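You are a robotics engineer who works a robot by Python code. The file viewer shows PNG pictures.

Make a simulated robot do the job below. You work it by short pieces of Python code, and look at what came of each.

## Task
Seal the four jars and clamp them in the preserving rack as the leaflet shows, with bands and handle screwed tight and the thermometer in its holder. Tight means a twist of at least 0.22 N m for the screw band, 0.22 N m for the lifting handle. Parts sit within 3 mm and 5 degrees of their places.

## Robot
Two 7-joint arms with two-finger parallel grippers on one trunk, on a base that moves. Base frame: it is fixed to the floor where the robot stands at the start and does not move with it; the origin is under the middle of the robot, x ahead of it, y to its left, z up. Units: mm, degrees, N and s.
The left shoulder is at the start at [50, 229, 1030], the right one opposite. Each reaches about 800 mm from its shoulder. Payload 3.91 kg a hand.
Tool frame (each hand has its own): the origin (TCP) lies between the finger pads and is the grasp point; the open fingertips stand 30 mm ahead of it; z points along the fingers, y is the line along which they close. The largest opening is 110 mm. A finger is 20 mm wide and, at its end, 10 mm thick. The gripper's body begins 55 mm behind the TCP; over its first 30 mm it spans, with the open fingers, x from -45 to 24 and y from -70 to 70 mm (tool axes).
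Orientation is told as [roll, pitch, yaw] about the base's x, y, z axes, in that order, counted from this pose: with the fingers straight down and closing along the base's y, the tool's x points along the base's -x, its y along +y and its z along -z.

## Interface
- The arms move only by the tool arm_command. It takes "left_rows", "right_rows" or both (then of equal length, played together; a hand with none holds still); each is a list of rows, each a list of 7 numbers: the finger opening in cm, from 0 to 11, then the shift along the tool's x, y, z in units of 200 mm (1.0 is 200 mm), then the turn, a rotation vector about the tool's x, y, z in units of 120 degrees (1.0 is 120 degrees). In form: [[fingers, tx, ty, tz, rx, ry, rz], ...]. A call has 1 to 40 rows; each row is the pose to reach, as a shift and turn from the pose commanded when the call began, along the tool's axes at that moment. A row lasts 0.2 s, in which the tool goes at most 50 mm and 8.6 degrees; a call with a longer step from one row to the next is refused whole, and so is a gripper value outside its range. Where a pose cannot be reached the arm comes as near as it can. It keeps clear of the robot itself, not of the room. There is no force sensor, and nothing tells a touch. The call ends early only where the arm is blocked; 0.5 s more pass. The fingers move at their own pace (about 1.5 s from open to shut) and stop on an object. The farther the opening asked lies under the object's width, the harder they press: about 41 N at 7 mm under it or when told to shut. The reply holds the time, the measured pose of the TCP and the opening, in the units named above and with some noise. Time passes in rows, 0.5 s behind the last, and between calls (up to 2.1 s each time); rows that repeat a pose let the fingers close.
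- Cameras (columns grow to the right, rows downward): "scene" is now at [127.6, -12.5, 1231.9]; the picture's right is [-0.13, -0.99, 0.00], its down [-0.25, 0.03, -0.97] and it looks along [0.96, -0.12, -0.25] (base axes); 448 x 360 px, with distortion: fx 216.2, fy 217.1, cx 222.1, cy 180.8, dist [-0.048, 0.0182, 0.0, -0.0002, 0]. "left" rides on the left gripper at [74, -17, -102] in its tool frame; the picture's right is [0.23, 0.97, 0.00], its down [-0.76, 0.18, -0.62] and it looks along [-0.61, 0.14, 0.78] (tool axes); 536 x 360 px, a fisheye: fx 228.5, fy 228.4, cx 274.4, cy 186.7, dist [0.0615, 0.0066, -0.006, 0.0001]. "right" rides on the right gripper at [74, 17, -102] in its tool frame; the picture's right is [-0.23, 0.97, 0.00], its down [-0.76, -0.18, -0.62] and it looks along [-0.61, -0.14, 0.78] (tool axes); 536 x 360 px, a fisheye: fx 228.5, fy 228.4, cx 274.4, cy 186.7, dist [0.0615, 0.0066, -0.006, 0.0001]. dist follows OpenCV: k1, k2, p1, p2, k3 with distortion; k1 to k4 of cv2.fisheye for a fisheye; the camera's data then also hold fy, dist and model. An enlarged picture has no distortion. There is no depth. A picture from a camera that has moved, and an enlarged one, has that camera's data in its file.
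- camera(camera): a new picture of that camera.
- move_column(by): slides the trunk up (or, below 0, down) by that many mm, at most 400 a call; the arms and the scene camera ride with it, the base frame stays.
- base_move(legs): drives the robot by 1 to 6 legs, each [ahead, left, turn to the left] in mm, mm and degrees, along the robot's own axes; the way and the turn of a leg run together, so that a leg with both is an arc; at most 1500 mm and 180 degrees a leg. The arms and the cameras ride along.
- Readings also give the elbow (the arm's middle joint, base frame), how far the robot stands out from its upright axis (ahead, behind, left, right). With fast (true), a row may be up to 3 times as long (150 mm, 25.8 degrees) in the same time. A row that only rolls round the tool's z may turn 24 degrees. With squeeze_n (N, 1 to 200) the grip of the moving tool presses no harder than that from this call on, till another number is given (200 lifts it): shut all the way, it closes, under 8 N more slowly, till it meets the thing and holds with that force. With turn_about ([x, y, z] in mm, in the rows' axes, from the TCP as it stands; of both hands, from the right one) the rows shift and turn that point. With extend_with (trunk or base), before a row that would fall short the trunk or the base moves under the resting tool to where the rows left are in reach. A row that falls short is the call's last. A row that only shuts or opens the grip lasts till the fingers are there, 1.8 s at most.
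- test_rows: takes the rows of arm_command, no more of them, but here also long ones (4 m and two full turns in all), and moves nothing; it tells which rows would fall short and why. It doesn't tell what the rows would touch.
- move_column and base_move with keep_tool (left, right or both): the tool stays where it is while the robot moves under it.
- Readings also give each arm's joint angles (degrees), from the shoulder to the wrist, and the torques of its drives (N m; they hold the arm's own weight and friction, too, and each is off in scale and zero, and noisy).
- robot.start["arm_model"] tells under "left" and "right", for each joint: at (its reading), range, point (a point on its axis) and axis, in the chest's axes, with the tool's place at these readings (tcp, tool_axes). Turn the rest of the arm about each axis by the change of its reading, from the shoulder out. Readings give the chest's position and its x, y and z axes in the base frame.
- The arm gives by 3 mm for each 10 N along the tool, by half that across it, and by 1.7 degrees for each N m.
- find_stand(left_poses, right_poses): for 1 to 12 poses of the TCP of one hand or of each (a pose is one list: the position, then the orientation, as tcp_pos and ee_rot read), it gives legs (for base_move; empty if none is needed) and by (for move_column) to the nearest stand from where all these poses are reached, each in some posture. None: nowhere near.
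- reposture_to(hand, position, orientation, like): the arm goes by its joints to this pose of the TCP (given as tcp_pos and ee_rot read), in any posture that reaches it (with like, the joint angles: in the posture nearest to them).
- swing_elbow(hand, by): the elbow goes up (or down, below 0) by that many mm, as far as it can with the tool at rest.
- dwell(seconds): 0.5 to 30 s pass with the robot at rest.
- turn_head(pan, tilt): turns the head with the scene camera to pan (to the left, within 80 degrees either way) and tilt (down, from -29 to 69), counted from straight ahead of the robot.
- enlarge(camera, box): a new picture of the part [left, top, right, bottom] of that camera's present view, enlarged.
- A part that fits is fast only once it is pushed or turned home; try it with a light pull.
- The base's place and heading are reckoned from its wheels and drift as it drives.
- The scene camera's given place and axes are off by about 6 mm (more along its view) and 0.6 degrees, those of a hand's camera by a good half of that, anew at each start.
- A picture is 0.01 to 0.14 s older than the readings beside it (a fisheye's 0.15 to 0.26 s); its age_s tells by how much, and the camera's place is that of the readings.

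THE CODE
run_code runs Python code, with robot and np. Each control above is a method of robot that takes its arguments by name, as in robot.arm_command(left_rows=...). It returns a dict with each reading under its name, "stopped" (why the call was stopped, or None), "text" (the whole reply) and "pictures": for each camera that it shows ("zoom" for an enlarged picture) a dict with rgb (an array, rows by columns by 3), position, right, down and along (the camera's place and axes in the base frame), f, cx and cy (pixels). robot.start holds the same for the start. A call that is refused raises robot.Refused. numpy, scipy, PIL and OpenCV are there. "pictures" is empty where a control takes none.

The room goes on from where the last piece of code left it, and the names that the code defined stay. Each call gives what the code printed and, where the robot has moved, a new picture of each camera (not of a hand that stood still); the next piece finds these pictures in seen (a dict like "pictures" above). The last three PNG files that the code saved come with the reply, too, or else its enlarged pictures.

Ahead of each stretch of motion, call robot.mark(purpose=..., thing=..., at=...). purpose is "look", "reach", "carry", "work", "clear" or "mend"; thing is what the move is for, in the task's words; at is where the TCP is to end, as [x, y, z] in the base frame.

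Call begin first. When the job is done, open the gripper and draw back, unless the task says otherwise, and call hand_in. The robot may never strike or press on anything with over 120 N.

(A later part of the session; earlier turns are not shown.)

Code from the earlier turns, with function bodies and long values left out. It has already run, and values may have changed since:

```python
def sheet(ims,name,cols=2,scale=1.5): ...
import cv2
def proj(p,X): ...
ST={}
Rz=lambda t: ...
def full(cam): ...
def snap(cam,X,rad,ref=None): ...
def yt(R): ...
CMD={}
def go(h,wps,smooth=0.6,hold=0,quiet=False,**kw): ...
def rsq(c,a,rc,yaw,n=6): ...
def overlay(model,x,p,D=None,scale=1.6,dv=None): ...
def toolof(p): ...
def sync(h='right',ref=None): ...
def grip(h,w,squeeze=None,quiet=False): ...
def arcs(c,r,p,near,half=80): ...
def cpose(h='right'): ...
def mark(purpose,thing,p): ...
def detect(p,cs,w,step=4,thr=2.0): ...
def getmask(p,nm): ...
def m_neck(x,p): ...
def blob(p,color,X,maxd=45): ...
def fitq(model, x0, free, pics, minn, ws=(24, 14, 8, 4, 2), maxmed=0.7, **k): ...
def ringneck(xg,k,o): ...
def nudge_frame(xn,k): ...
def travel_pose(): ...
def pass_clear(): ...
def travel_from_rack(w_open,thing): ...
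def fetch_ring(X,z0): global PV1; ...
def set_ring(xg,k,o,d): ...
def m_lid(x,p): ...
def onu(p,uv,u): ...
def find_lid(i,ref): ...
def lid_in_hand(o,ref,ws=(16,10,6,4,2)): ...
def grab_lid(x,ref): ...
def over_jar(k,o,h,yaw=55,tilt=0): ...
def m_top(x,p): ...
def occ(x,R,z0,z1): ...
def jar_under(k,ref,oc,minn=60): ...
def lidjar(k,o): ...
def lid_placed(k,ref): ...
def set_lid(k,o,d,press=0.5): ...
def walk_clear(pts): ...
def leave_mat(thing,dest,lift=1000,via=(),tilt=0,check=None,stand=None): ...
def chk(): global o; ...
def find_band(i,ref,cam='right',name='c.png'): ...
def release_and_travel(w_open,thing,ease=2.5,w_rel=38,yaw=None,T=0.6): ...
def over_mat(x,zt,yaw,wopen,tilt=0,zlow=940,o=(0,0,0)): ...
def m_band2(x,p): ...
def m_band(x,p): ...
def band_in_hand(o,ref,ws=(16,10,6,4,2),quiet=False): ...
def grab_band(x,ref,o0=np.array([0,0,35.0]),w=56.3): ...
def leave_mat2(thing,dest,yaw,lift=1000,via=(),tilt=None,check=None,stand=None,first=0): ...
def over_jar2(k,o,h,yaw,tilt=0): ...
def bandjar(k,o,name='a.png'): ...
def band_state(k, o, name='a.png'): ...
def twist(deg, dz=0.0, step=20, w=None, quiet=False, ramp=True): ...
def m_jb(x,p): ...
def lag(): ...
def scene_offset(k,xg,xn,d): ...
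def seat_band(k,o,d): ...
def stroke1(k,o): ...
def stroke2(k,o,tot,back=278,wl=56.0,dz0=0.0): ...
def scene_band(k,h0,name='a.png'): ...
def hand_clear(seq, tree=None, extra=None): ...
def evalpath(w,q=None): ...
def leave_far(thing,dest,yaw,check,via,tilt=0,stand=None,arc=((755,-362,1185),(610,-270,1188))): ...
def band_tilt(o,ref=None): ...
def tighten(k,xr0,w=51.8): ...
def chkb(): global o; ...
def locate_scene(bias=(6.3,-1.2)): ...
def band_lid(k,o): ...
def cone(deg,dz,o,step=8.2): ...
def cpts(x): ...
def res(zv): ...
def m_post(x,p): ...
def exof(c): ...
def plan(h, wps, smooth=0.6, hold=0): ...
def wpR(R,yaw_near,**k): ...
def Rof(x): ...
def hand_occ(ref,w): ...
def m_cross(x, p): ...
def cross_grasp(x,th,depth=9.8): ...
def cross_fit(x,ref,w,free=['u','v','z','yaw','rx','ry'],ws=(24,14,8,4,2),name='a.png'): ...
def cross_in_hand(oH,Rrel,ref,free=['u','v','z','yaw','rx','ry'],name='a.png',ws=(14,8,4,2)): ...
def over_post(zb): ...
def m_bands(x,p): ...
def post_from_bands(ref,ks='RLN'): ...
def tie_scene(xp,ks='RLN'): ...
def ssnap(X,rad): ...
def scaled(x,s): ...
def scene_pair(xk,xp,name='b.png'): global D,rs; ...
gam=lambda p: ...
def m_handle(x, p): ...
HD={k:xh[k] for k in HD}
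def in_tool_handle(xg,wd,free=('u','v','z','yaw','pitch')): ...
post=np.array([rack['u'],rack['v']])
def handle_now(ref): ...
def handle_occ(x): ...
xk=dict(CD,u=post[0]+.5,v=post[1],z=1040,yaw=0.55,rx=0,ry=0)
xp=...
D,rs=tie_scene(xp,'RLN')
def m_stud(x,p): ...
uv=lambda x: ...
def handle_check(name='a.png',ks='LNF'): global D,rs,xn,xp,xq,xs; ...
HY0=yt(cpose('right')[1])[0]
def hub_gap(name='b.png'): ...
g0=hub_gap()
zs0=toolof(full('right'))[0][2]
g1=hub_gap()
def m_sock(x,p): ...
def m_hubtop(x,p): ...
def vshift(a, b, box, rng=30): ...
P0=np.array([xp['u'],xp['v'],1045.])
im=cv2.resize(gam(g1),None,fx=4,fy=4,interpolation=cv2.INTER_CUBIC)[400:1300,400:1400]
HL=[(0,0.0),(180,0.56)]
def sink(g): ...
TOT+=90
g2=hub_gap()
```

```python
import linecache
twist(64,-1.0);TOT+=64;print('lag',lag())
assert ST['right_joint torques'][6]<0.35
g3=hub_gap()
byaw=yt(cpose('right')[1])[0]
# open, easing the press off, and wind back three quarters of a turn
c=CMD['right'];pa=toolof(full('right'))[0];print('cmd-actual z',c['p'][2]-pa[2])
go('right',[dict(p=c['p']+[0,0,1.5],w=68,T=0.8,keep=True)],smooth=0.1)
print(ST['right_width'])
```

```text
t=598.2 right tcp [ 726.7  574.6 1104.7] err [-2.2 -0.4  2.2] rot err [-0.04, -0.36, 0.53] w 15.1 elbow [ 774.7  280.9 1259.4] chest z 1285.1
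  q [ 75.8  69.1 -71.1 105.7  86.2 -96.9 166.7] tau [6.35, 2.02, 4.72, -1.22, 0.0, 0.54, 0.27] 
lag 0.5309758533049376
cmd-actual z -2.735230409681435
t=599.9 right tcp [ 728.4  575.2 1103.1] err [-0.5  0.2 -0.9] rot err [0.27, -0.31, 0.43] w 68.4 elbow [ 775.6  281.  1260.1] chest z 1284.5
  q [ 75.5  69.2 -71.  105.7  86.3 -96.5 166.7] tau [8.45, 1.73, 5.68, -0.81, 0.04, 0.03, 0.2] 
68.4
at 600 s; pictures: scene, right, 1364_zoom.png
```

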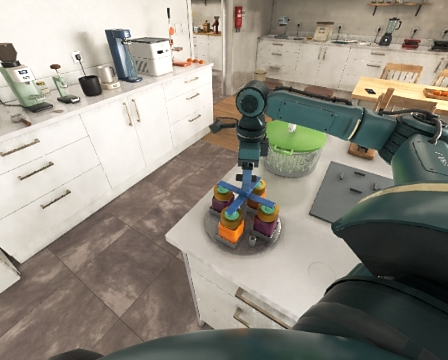

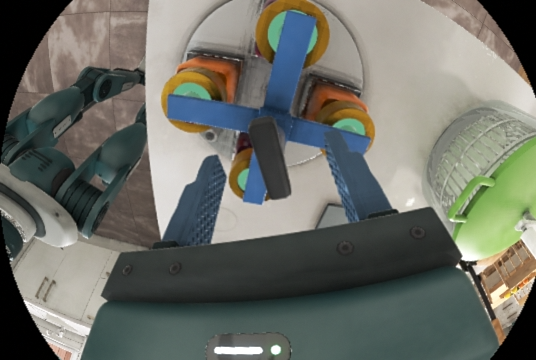

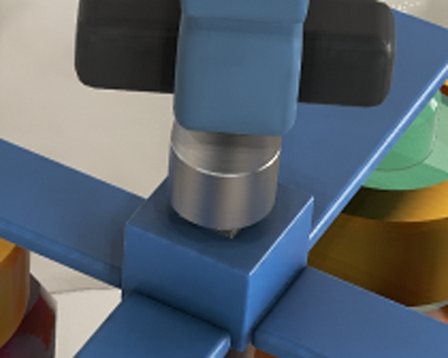

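```python
def handle_in_hand(o,rel,wd,ref=None,name='a.png',free=('u','v','z','yaw'),ws=(16,12,6,3,2)):
    # rel: bar's angle in the hand (0 = across grip, 90 = end to end)
    ref=ref or full('right');p,R=toolof(ref);c_=p+R@o;y=yt(R)[0]
    x=dict(HD,u=c_[0],v=c_[1],z=c_[2],yaw=y+rel)
    z=snap('right',p+R@[0,0,30],46,ref);z['occs']=hand_occ(ref,wd);zg=dict(z,rgb=gam(z))
    x=fitq(m_handle,x,list(free),[zg],40,ws=ws,maxmed=1.2)
    o2=R.T@(np.array([x['u'],x['v'],x['z']])-p);print('in tool',np.round(o2,2).tolist(),'bar in hand',round(x['yaw']-y,2),'bar yaw',round(x['yaw']%180,2))
    handle_in_hand.im=overlay(m_handle,x,zg)
    if name: sheet([handle_in_hand.im],name,1,1)
    return x,o2,x['yaw']-y
xa,o2,rel=handle_in_hand(np.array([0,0,60.]),0,68,name=None);ia=handle_in_hand.im
assert np.hypot(o2[0],o2[1])<3
twist(-270,0,step=23.5)
ref=sync()
xa,o2,rel=handle_in_hand(o2*[0,0,1],90,68,ref,name=None)
sheet([ia,handle_in_hand.im],'a.png',2,1)
```

```text
fit {'u': 728.68, 'v': 575.06, 'z': 1044.48, 'yaw': -62.76} inliers 173 med 0.28
in tool [0.09, -0.6, 59.45] bar in hand 0.52 bar yaw 117.24
t=602.9 right tcp [ 728.1  575.1 1103.5] err [-0.8  0.1 -0.5] rot err [0.04, -0.09, 0.43] w 68.4 elbow [ 777.3  279.3 1260.7] chest z 1284.5
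  q [  76.1   69.3  -71.6  105.6   86.7  -96.3 -103.3] tau [8.69, 1.73, 5.78, -1.03, -0.02, -0.01, 0.13] 
actual-cmd [-1.02, -0.17, 0.09] [0.09, -0.05, 0.24]
  fit {'u': 727.32, 'v': 575.33, 'z': 1044.54, 'yaw': -58.12} inliers 251 med 0.22
in tool [-0.38, -0.58, 59.56] bar in hand 95.34 bar yaw 121.88
at 603 s; pictures: scene, right, a.png
```

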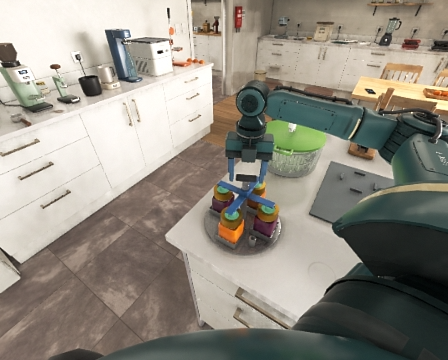

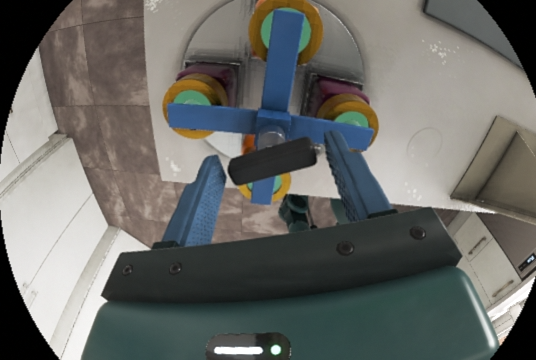

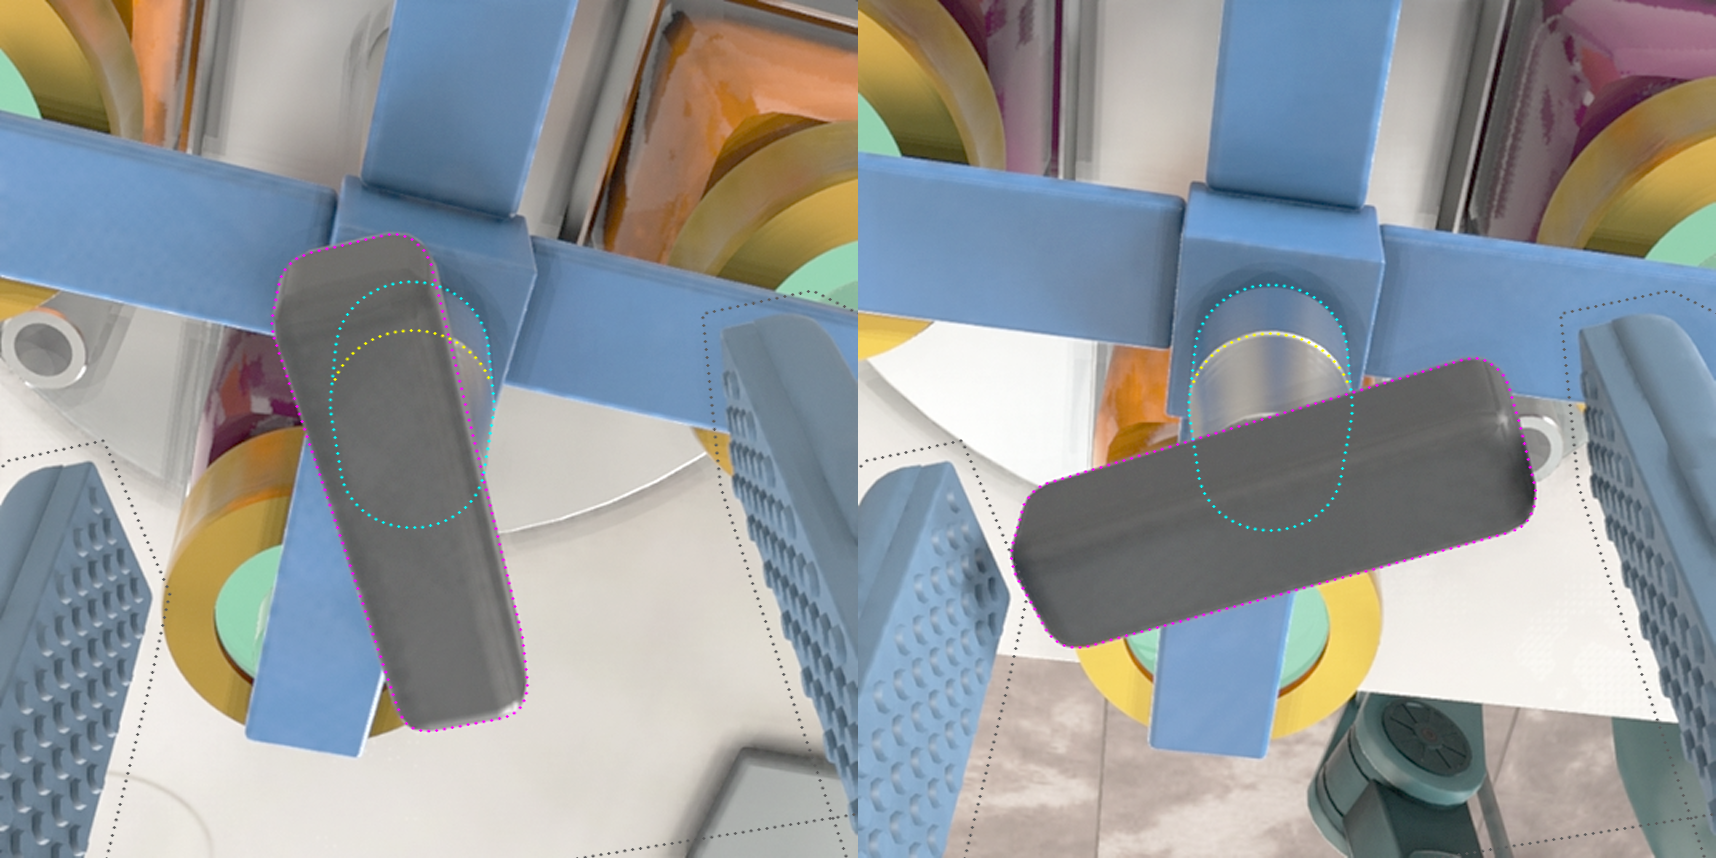

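```python
ref=full('right')
xa,o2,rel=handle_in_hand(o2,95,68,ref,name=None)
z1=snap('right',[post[0],post[1],1028],105,ref);z1['occs']=hand_occ(ref,68)+handle_occ(xa)
xk2=fitq(m_cross,dict(xk,u=xa['u'],v=xa['v'],z=1044),['u','v','z','yaw'],[z1],150,ws=(14,10,6,3,2),maxmed=1.5)
rs=full('scene')
s=ssnap([xp['u'],xp['v'],1065],45);s['occs']=[]
xs=fitq(m_handle,dict(xa,u=xp['u']+.6,v=xp['v']+.6),['u','v','yaw'],[s],40,ws=(14,10,6,3,2),maxmed=1.5)
g3['occs']=[]
xs3=fitq(m_handle,dict(xa,u=xp['u']+.6,v=xp['v']+.6,yaw=117),['u','v','yaw'],[g3],20,ws=(14,10,6,3,2),maxmed=1.5)
sheet([overlay(m_handle,xs,s,scale=2),overlay(m_handle,xs3,g3,scale=2)],'a.png',2,1)
```

```text
fit {'u': 727.32, 'v': 575.32, 'z': 1044.54, 'yaw': -58.12} inliers 251 med 0.22
in tool [-0.38, -0.58, 59.56] bar in hand 95.34 bar yaw 121.88
  fit {'u': 729.5, 'v': 575.91, 'z': 1044.39, 'yaw': 5.7} inliers 325 med 0.3
  fit {'u': 728.17, 'v': 575.77, 'yaw': -63.26} inliers 185 med 0.21
  fit {'u': 728.04, 'v': 575.74, 'yaw': 116.87} inliers 152 med 0.27
at 603 s; pictures: a.png
```

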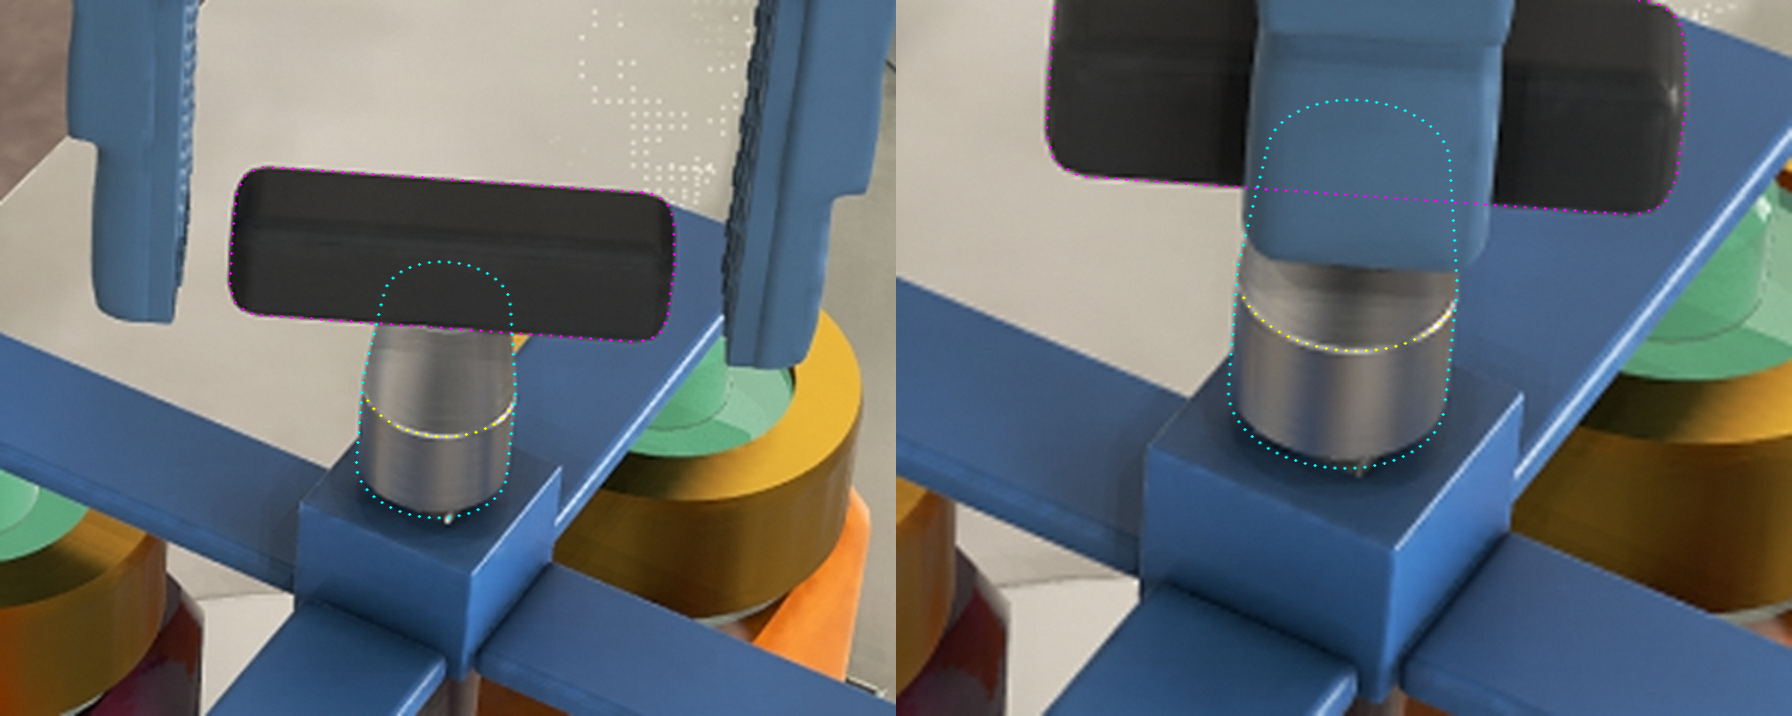

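```python
grip('right',53.5)
def step(deg,dz=None,st=22):
    global TOT
    twist(deg,deg/360*1.25 if dz is None else dz,step=st,quiet=True);TOT+=deg
    t7=ST['right_joint torques'][6];print('total',TOT,'tau7',t7,'lag',round(lag(),2),'q7',ST['right_joint angles'][6],'w',ST['right_width']);return t7
def handle_scene(yaw0,name='a.png',z=None):
    global rs
    rs=full('scene');s=ssnap([xp['u'],xp['v'],1060],42);s['occs']=[]
    x=fitq(m_handle,dict(xs,yaw=yaw0,z=xs['z'] if z is None else z),['z','yaw'],[s],25,ws=(14,10,6,3,2),maxmed=1.5)
    g=hub_gap()
    sheet([overlay(m_handle,x,s,scale=2),cv2.resize(gam(g),None,fx=2,fy=2,interpolation=cv2.INTER_CUBIC)],name,2,1);return x,g
t7=step(34)
```

```text
t=603.4 right tcp [ 728.   575.6 1103.5] err [ 0.1  0.7 -0.6] rot err [-0.05, -0.04, 0.29] w 55.7 elbow [ 777.3  279.3 1260.7] chest z 1284.5
  q [  76.1   69.3  -71.6  105.6   86.7  -96.3 -103.3] tau [8.36, 2.74, 5.6, -0.58, 0.08, -0.01, 0.1] 
total 368 tau7 0.2 lag -0.11 q7 -69.0 w 55.6
at 604 s; pictures: scene, right
```

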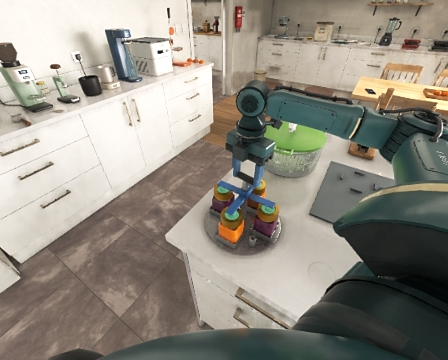

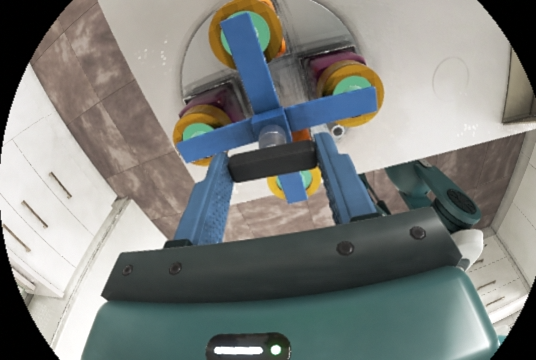

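```python
for d in (90,90):
    t7=step(d)
    if t7>0.36: break
xa,o2,rel=handle_in_hand(o2,90,55.6,name='b.png')
xq_,g=handle_scene(90.4-TOT)
```

```text
total 458 tau7 0.16 lag -0.11 q7 21.0 w 55.6
total 548 tau7 0.2 lag -0.11 q7 111.0 w 55.6
  fit {'u': 728.26, 'v': 575.13, 'z': 1043.02, 'yaw': 82.35} inliers 209 med 0.33
in tool [-0.32, -0.11, 59.8] bar in hand 89.87 bar yaw 82.35
  fit {'z': 1043.76, 'yaw': -457.66} inliers 158 med 0.24
at 607 s; pictures: scene, right, b.png, a.png
```

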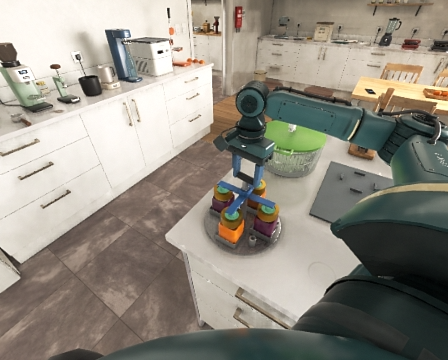

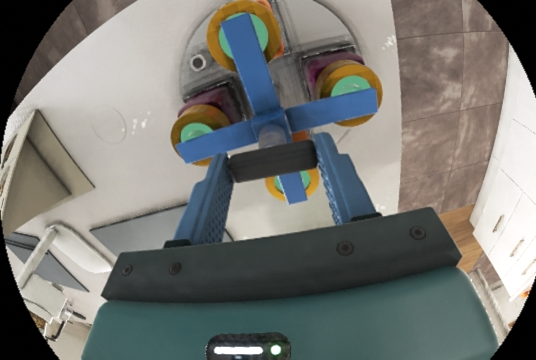

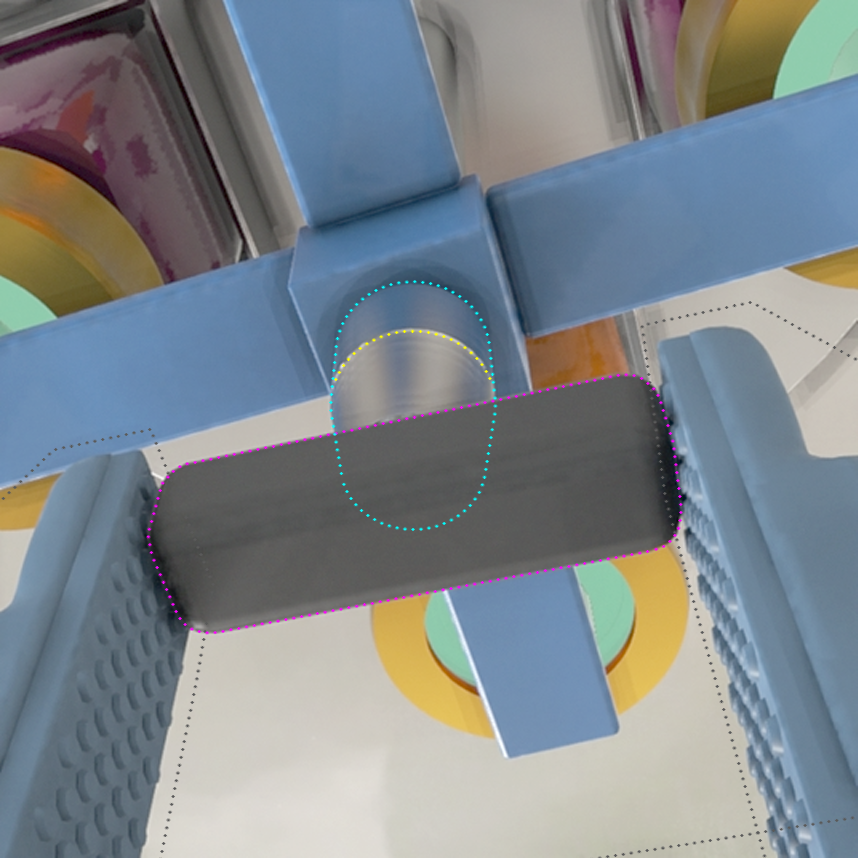

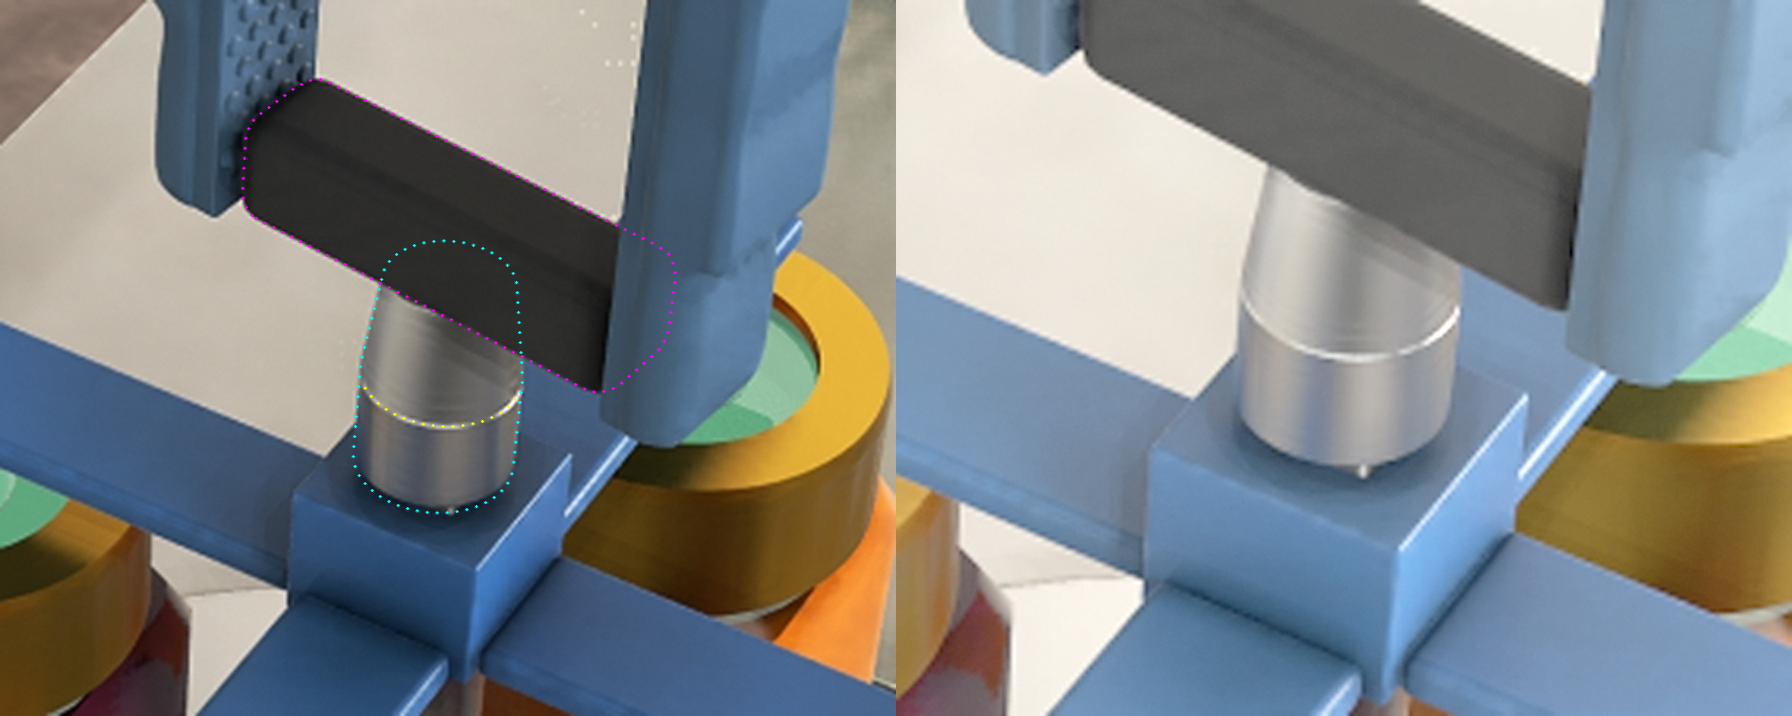

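```python
def regrip(back=180,wl=53.7):
    grip('right',66,quiet=True)
    twist(-back,0,step=23.5,quiet=True)
    grip('right',wl,quiet=True);print('regrip w',ST['right_width'],'q7',ST['right_joint angles'][6])
    assert 54.5<ST['right_width']<56.8
t7=step(57)
if t7<0.36:
    regrip()
    for d in (123,):
        t7=step(d)
        if t7>0.36: break
xa,o2,rel=handle_in_hand(o2,90,55.6,name='b.png')
xq_,g=handle_scene(90.4-TOT,z=xq_['z']-0.6)
```

```text
total 605 tau7 0.22 lag 0.1 q7 167.8 w 55.6
regrip w 55.6 q7 -12.1
total 728 tau7 0.19 lag 0.09 q7 111.0 w 55.6
  fit {'u': 729.44, 'v': 574.74, 'z': 1042.81, 'yaw': 82.27} inliers 210 med 0.32
in tool [-1.0, -0.16, 60.02] bar in hand 89.82 bar yaw 82.27
  fit {'z': 1043.25, 'yaw': -637.52} inliers 164 med 0.19
at 613 s; pictures: scene, b.png, a.png
```

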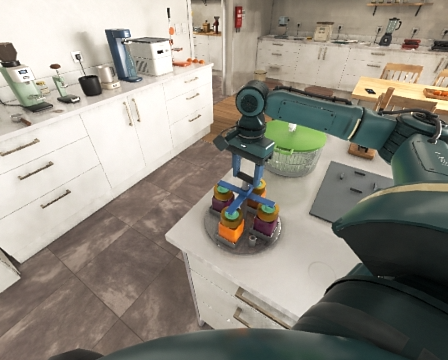

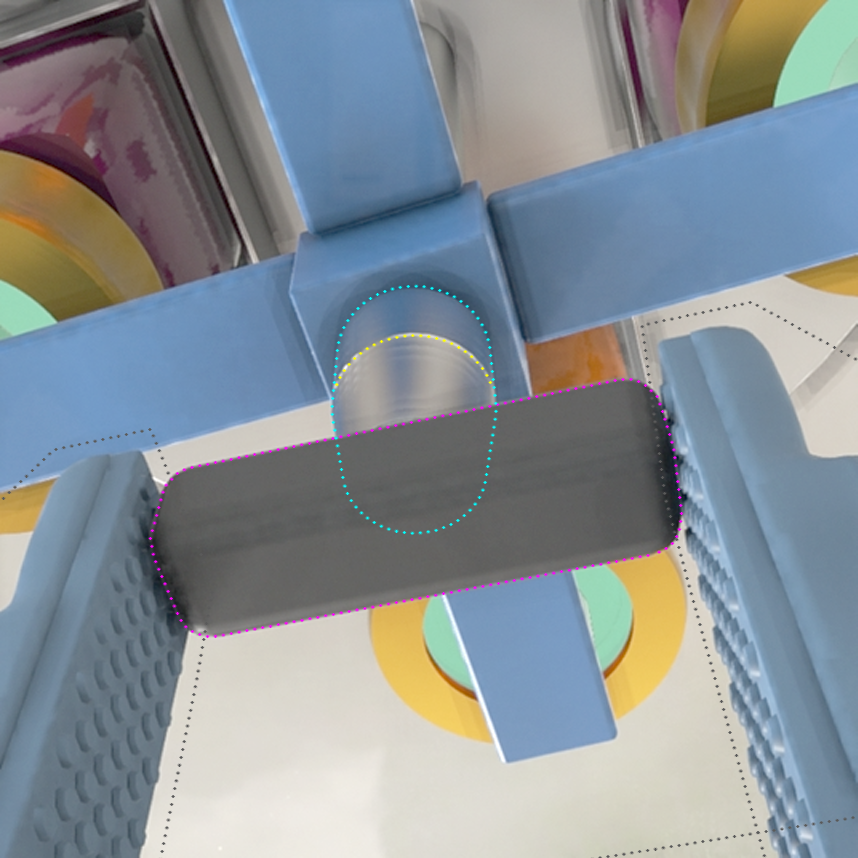

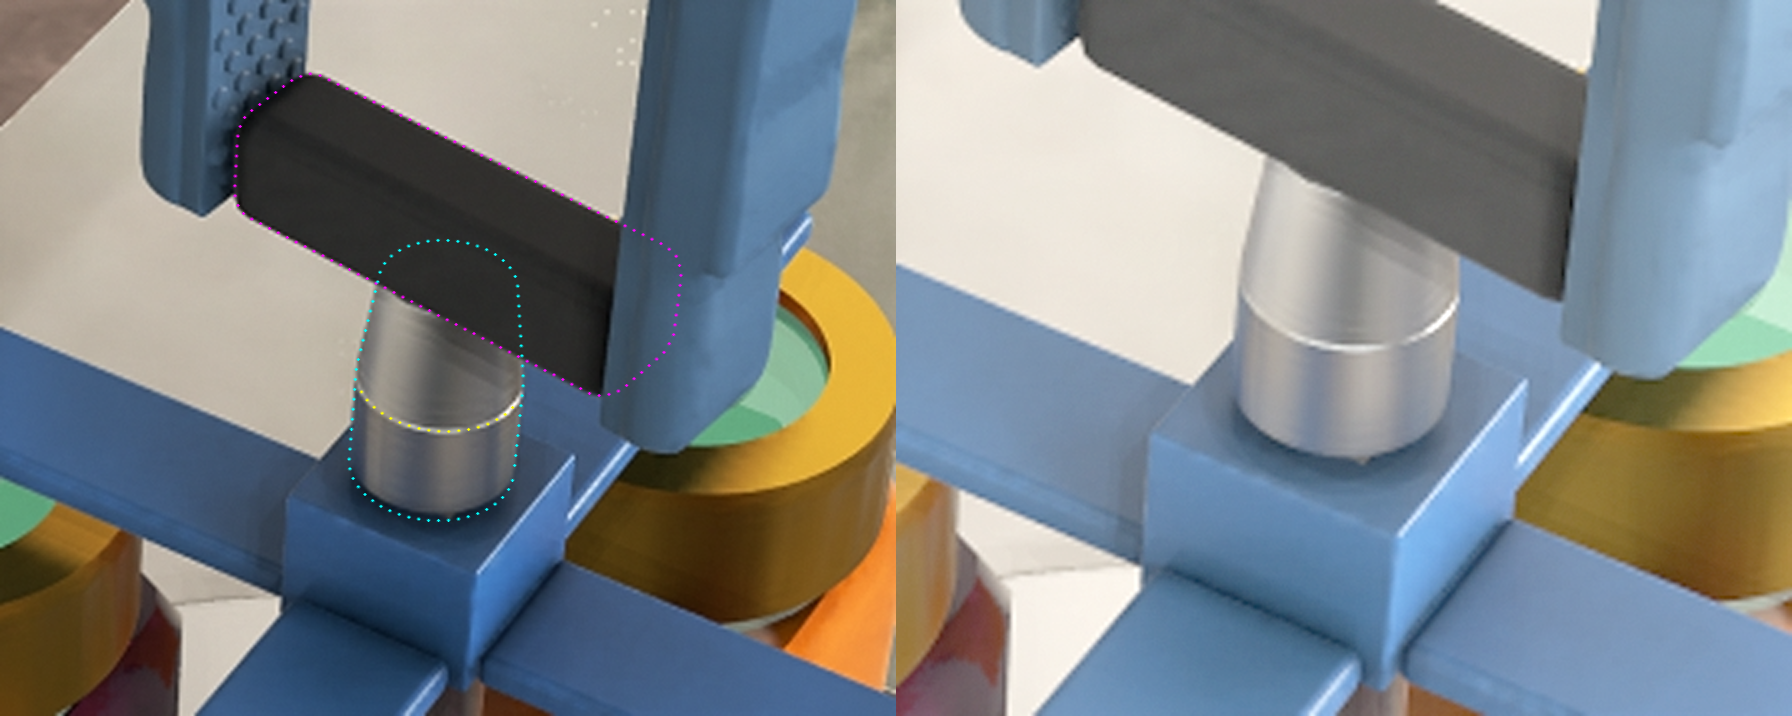

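```python
t7=step(57)
if t7<0.36:
    regrip()
    t7=step(123)
xa,o2,rel=handle_in_hand(o2,90,55.6,name='b.png')
xq_,g=handle_scene(90.4-TOT,z=xq_['z']-0.6)
```

```text
total 785 tau7 0.16 lag -0.1 q7 167.9 w 55.6
regrip w 55.9 q7 -12.5
total 908 tau7 0.22 lag -0.31 q7 111.4 w 55.9
  fit {'u': 728.59, 'v': 574.26, 'z': 1041.89, 'yaw': 81.81} inliers 205 med 0.35
in tool [-1.07, -0.14, 60.12] bar in hand 89.63 bar yaw 81.81
  fit {'z': 1042.61, 'yaw': -817.94} inliers 160 med 0.22
at 620 s; pictures: scene, b.png, a.png
```

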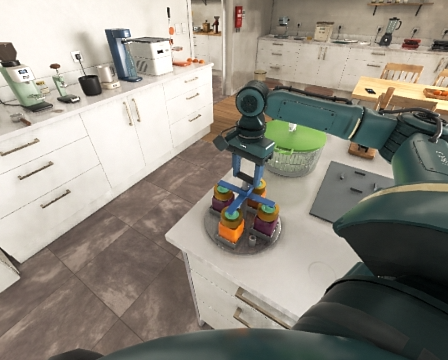

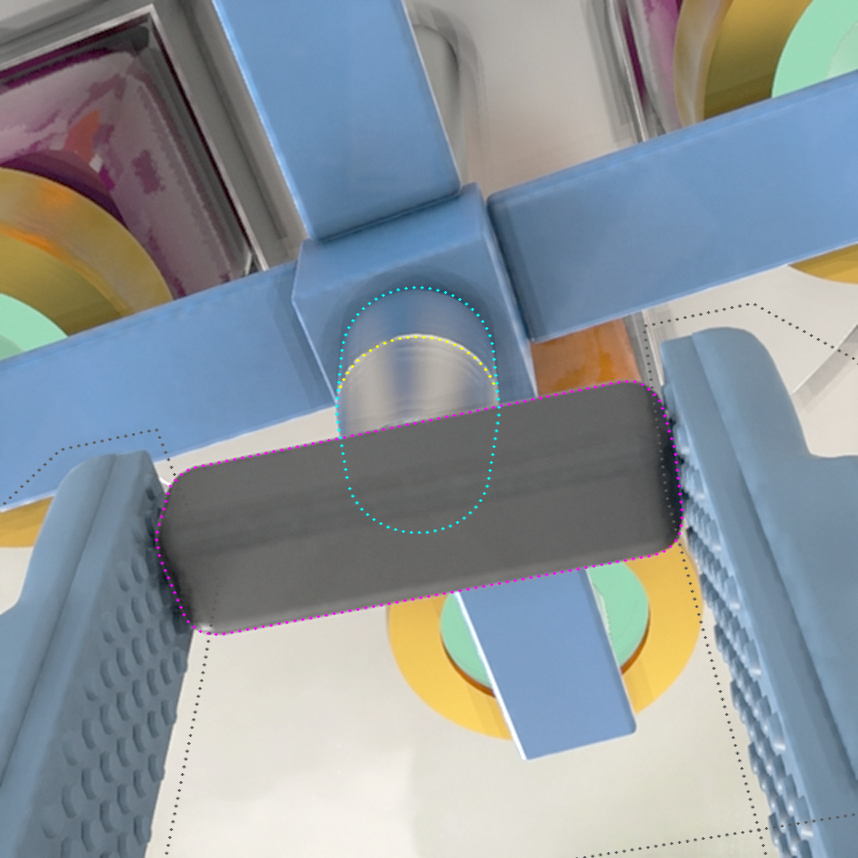

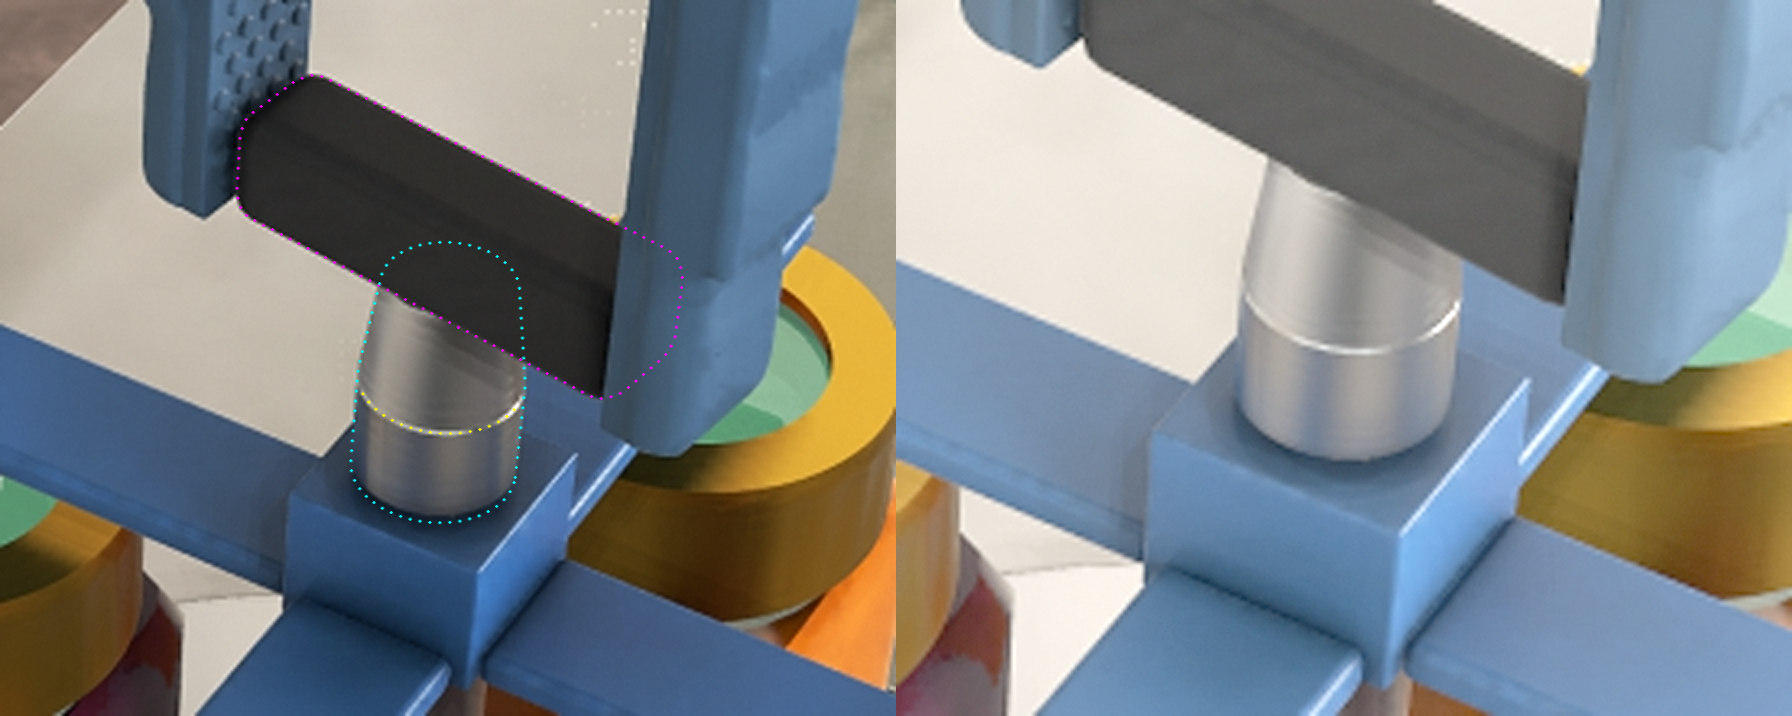

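```python
t7=step(57)
if t7<0.36:
    regrip()
    t7=step(120)
xa,o2,rel=handle_in_hand(o2,90,55.6,name='b.png')
xq_,g=handle_scene(90.4-TOT,z=xq_['z']-0.6)
```

```text
total 965 tau7 0.21 lag -0.3 q7 168.1 w 55.9
regrip w 55.6 q7 -12.1
total 1085 tau7 0.18 lag -0.21 q7 108.1 w 55.6
  fit {'u': 728.52, 'v': 575.88, 'z': 1041.53, 'yaw': 85.04} inliers 197 med 0.3
in tool [-0.5, -0.1, 60.0] bar in hand 89.71 bar yaw 85.04
  fit {'z': 1041.97, 'yaw': -995.07} inliers 164 med 0.22
at 626 s; pictures: scene, right, b.png, a.png
```

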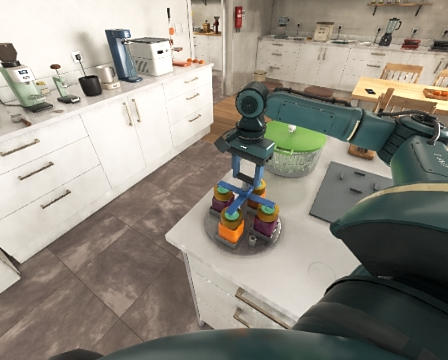

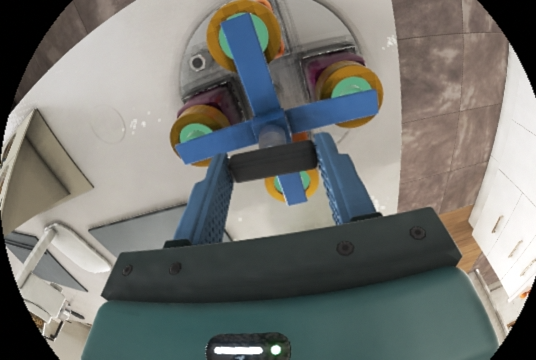

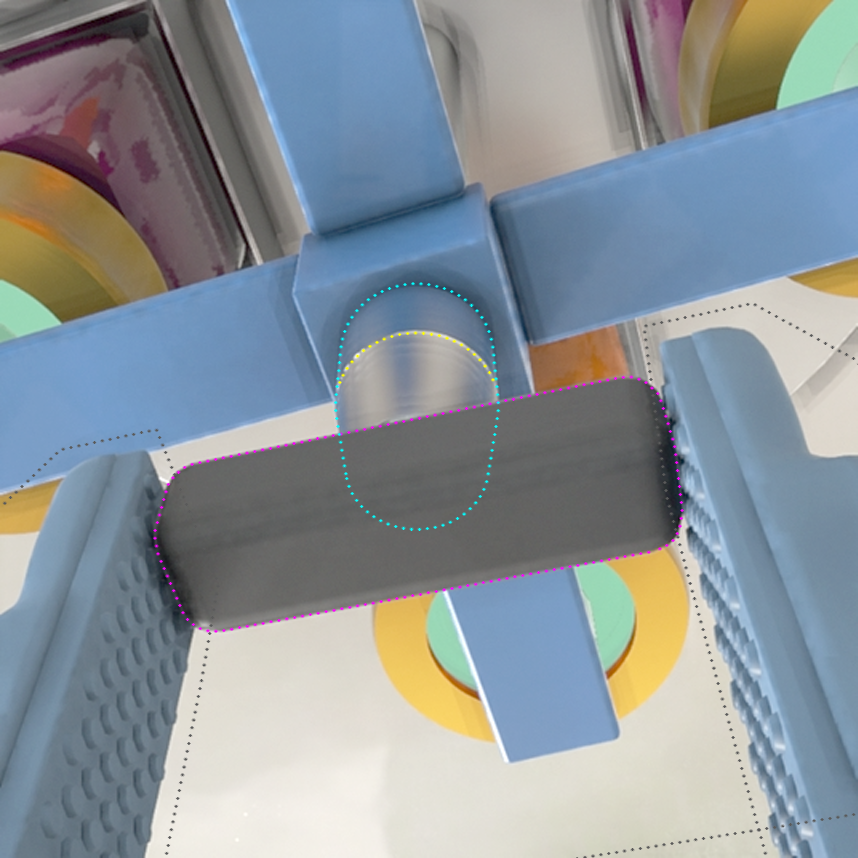

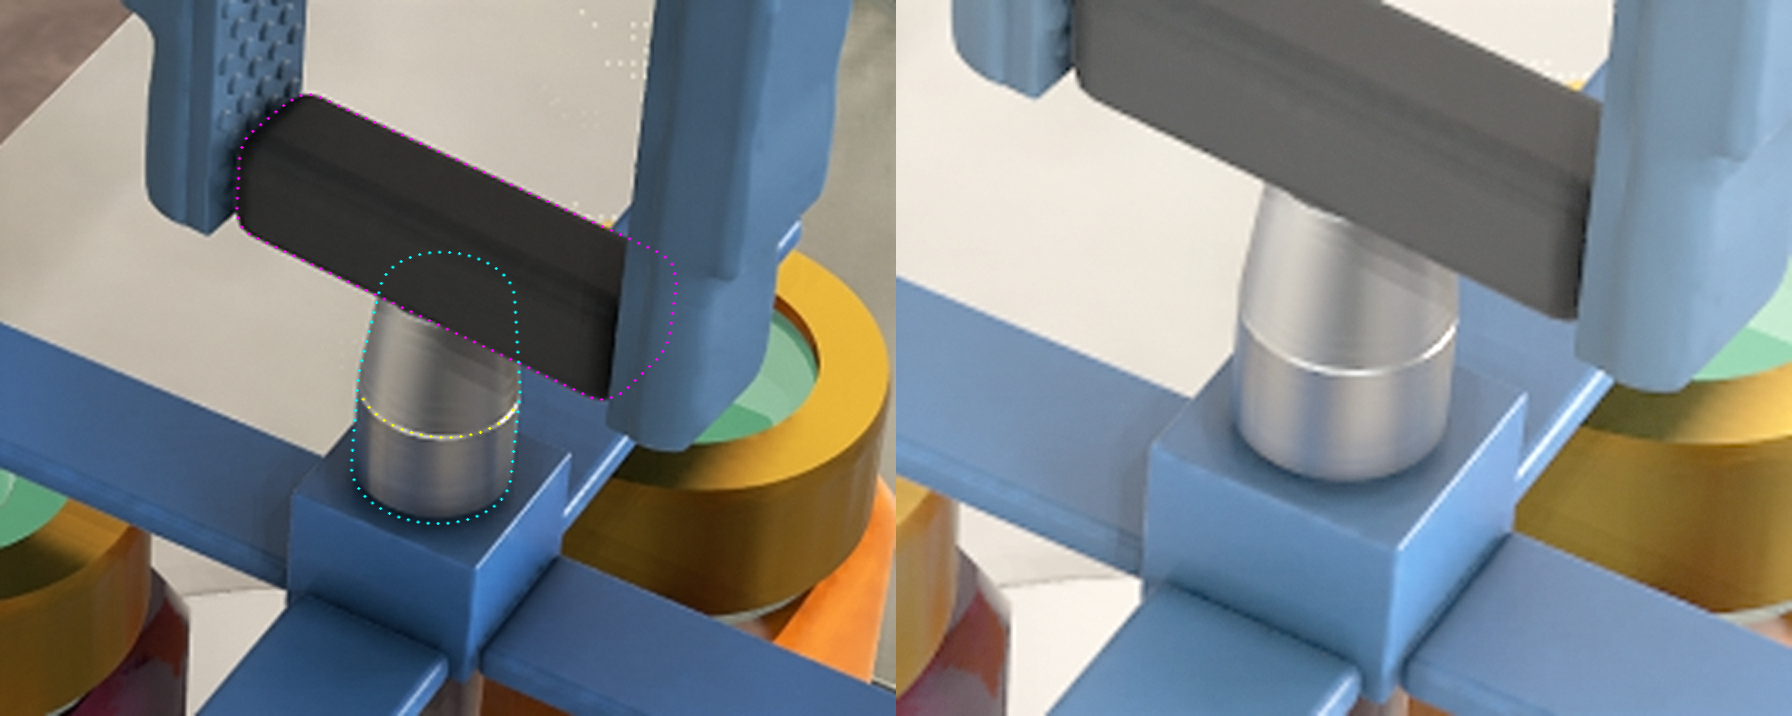

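```python
def run(steps):
    for d in steps:
        if d=='r': regrip();continue
        t7=step(d)
        if t7>0.33: return True
    return False
hit=run([20,40,'r',60,66])
xa,o2,rel=handle_in_hand(o2,90,55.6,name='b.png')
xq_,g=handle_scene(90.4-TOT,z=xq_['z']-0.6)
```

```text
total 1105 tau7 0.05 lag -0.01 q7 127.9 w 55.6
total 1145 tau7 0.21 lag -0.2 q7 167.9 w 55.6
regrip w 55.5 q7 -12.4
total 1205 tau7 0.22 lag -0.11 q7 48.0 w 55.5
total 1271 tau7 0.16 lag -0.21 q7 114.2 w 55.5
  fit {'u': 728.8, 'v': 575.23, 'z': 1040.18, 'yaw': 78.69} inliers 201 med 0.35
in tool [-0.9, -0.22, 60.11] bar in hand 89.48 bar yaw 78.69
  fit {'z': 1041.29, 'yaw': -1181.26} inliers 157 med 0.32
at 633 s; pictures: scene, right, b.png, a.png
```

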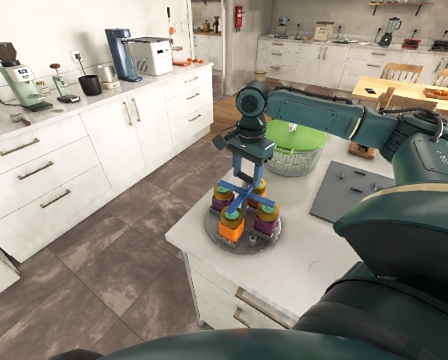

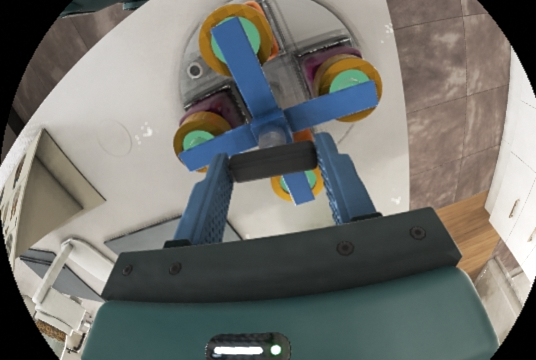

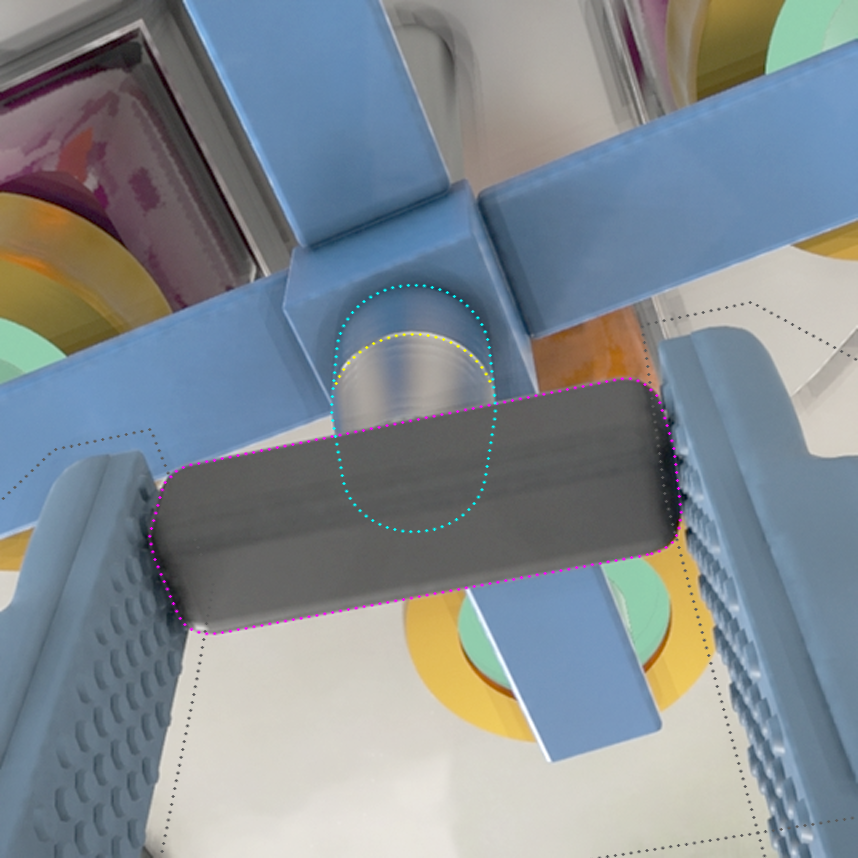

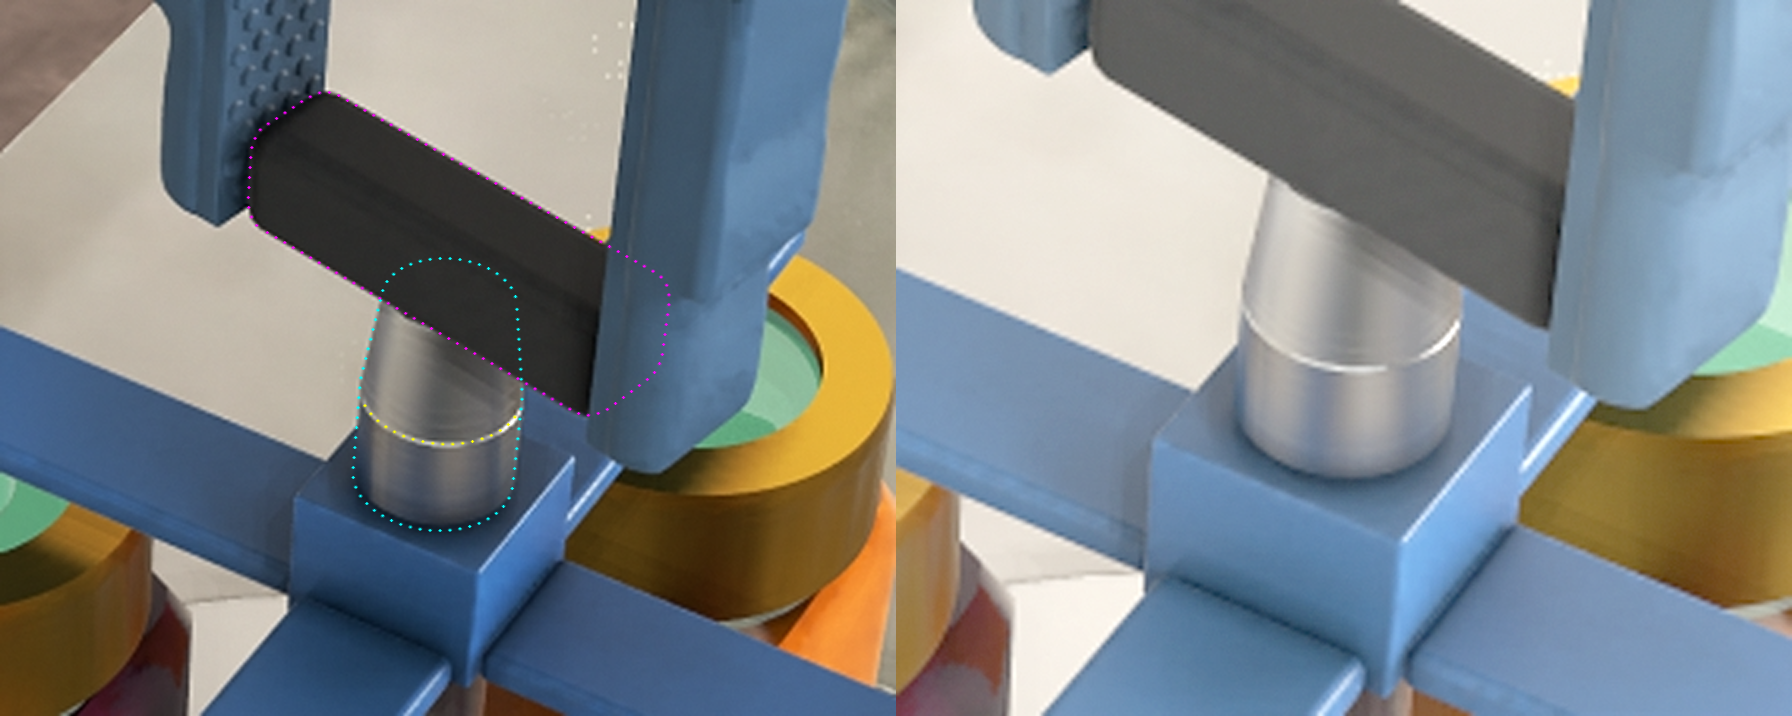

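```python
hit=run([54,'r',60,50,10,10])
xa,o2,rel=handle_in_hand(o2,90,55.6,name='b.png')
xq_,g=handle_scene(90.4-TOT,z=xq_['z']-0.6)
```

```text
total 1325 tau7 0.15 lag -0.1 q7 168.0 w 55.5
regrip w 55.7 q7 -12.3
total 1385 tau7 0.24 lag -0.21 q7 48.3 w 55.7
total 1435 tau7 0.19 lag -0.21 q7 98.0 w 55.7
total 1445 tau7 0.24 lag -0.11 q7 107.9 w 55.7
total 1455 tau7 0.31 lag 0.09 q7 117.6 w 55.9
  fit {'u': 729.42, 'v': 574.32, 'z': 1039.78, 'yaw': 75.35} inliers 202 med 0.29
in tool [-1.16, -0.21, 60.28] bar in hand 89.73 bar yaw 75.35
  fit {'z': 1040.64, 'yaw': -1364.37} inliers 160 med 0.29
at 641 s; pictures: scene, right, b.png, a.png
```

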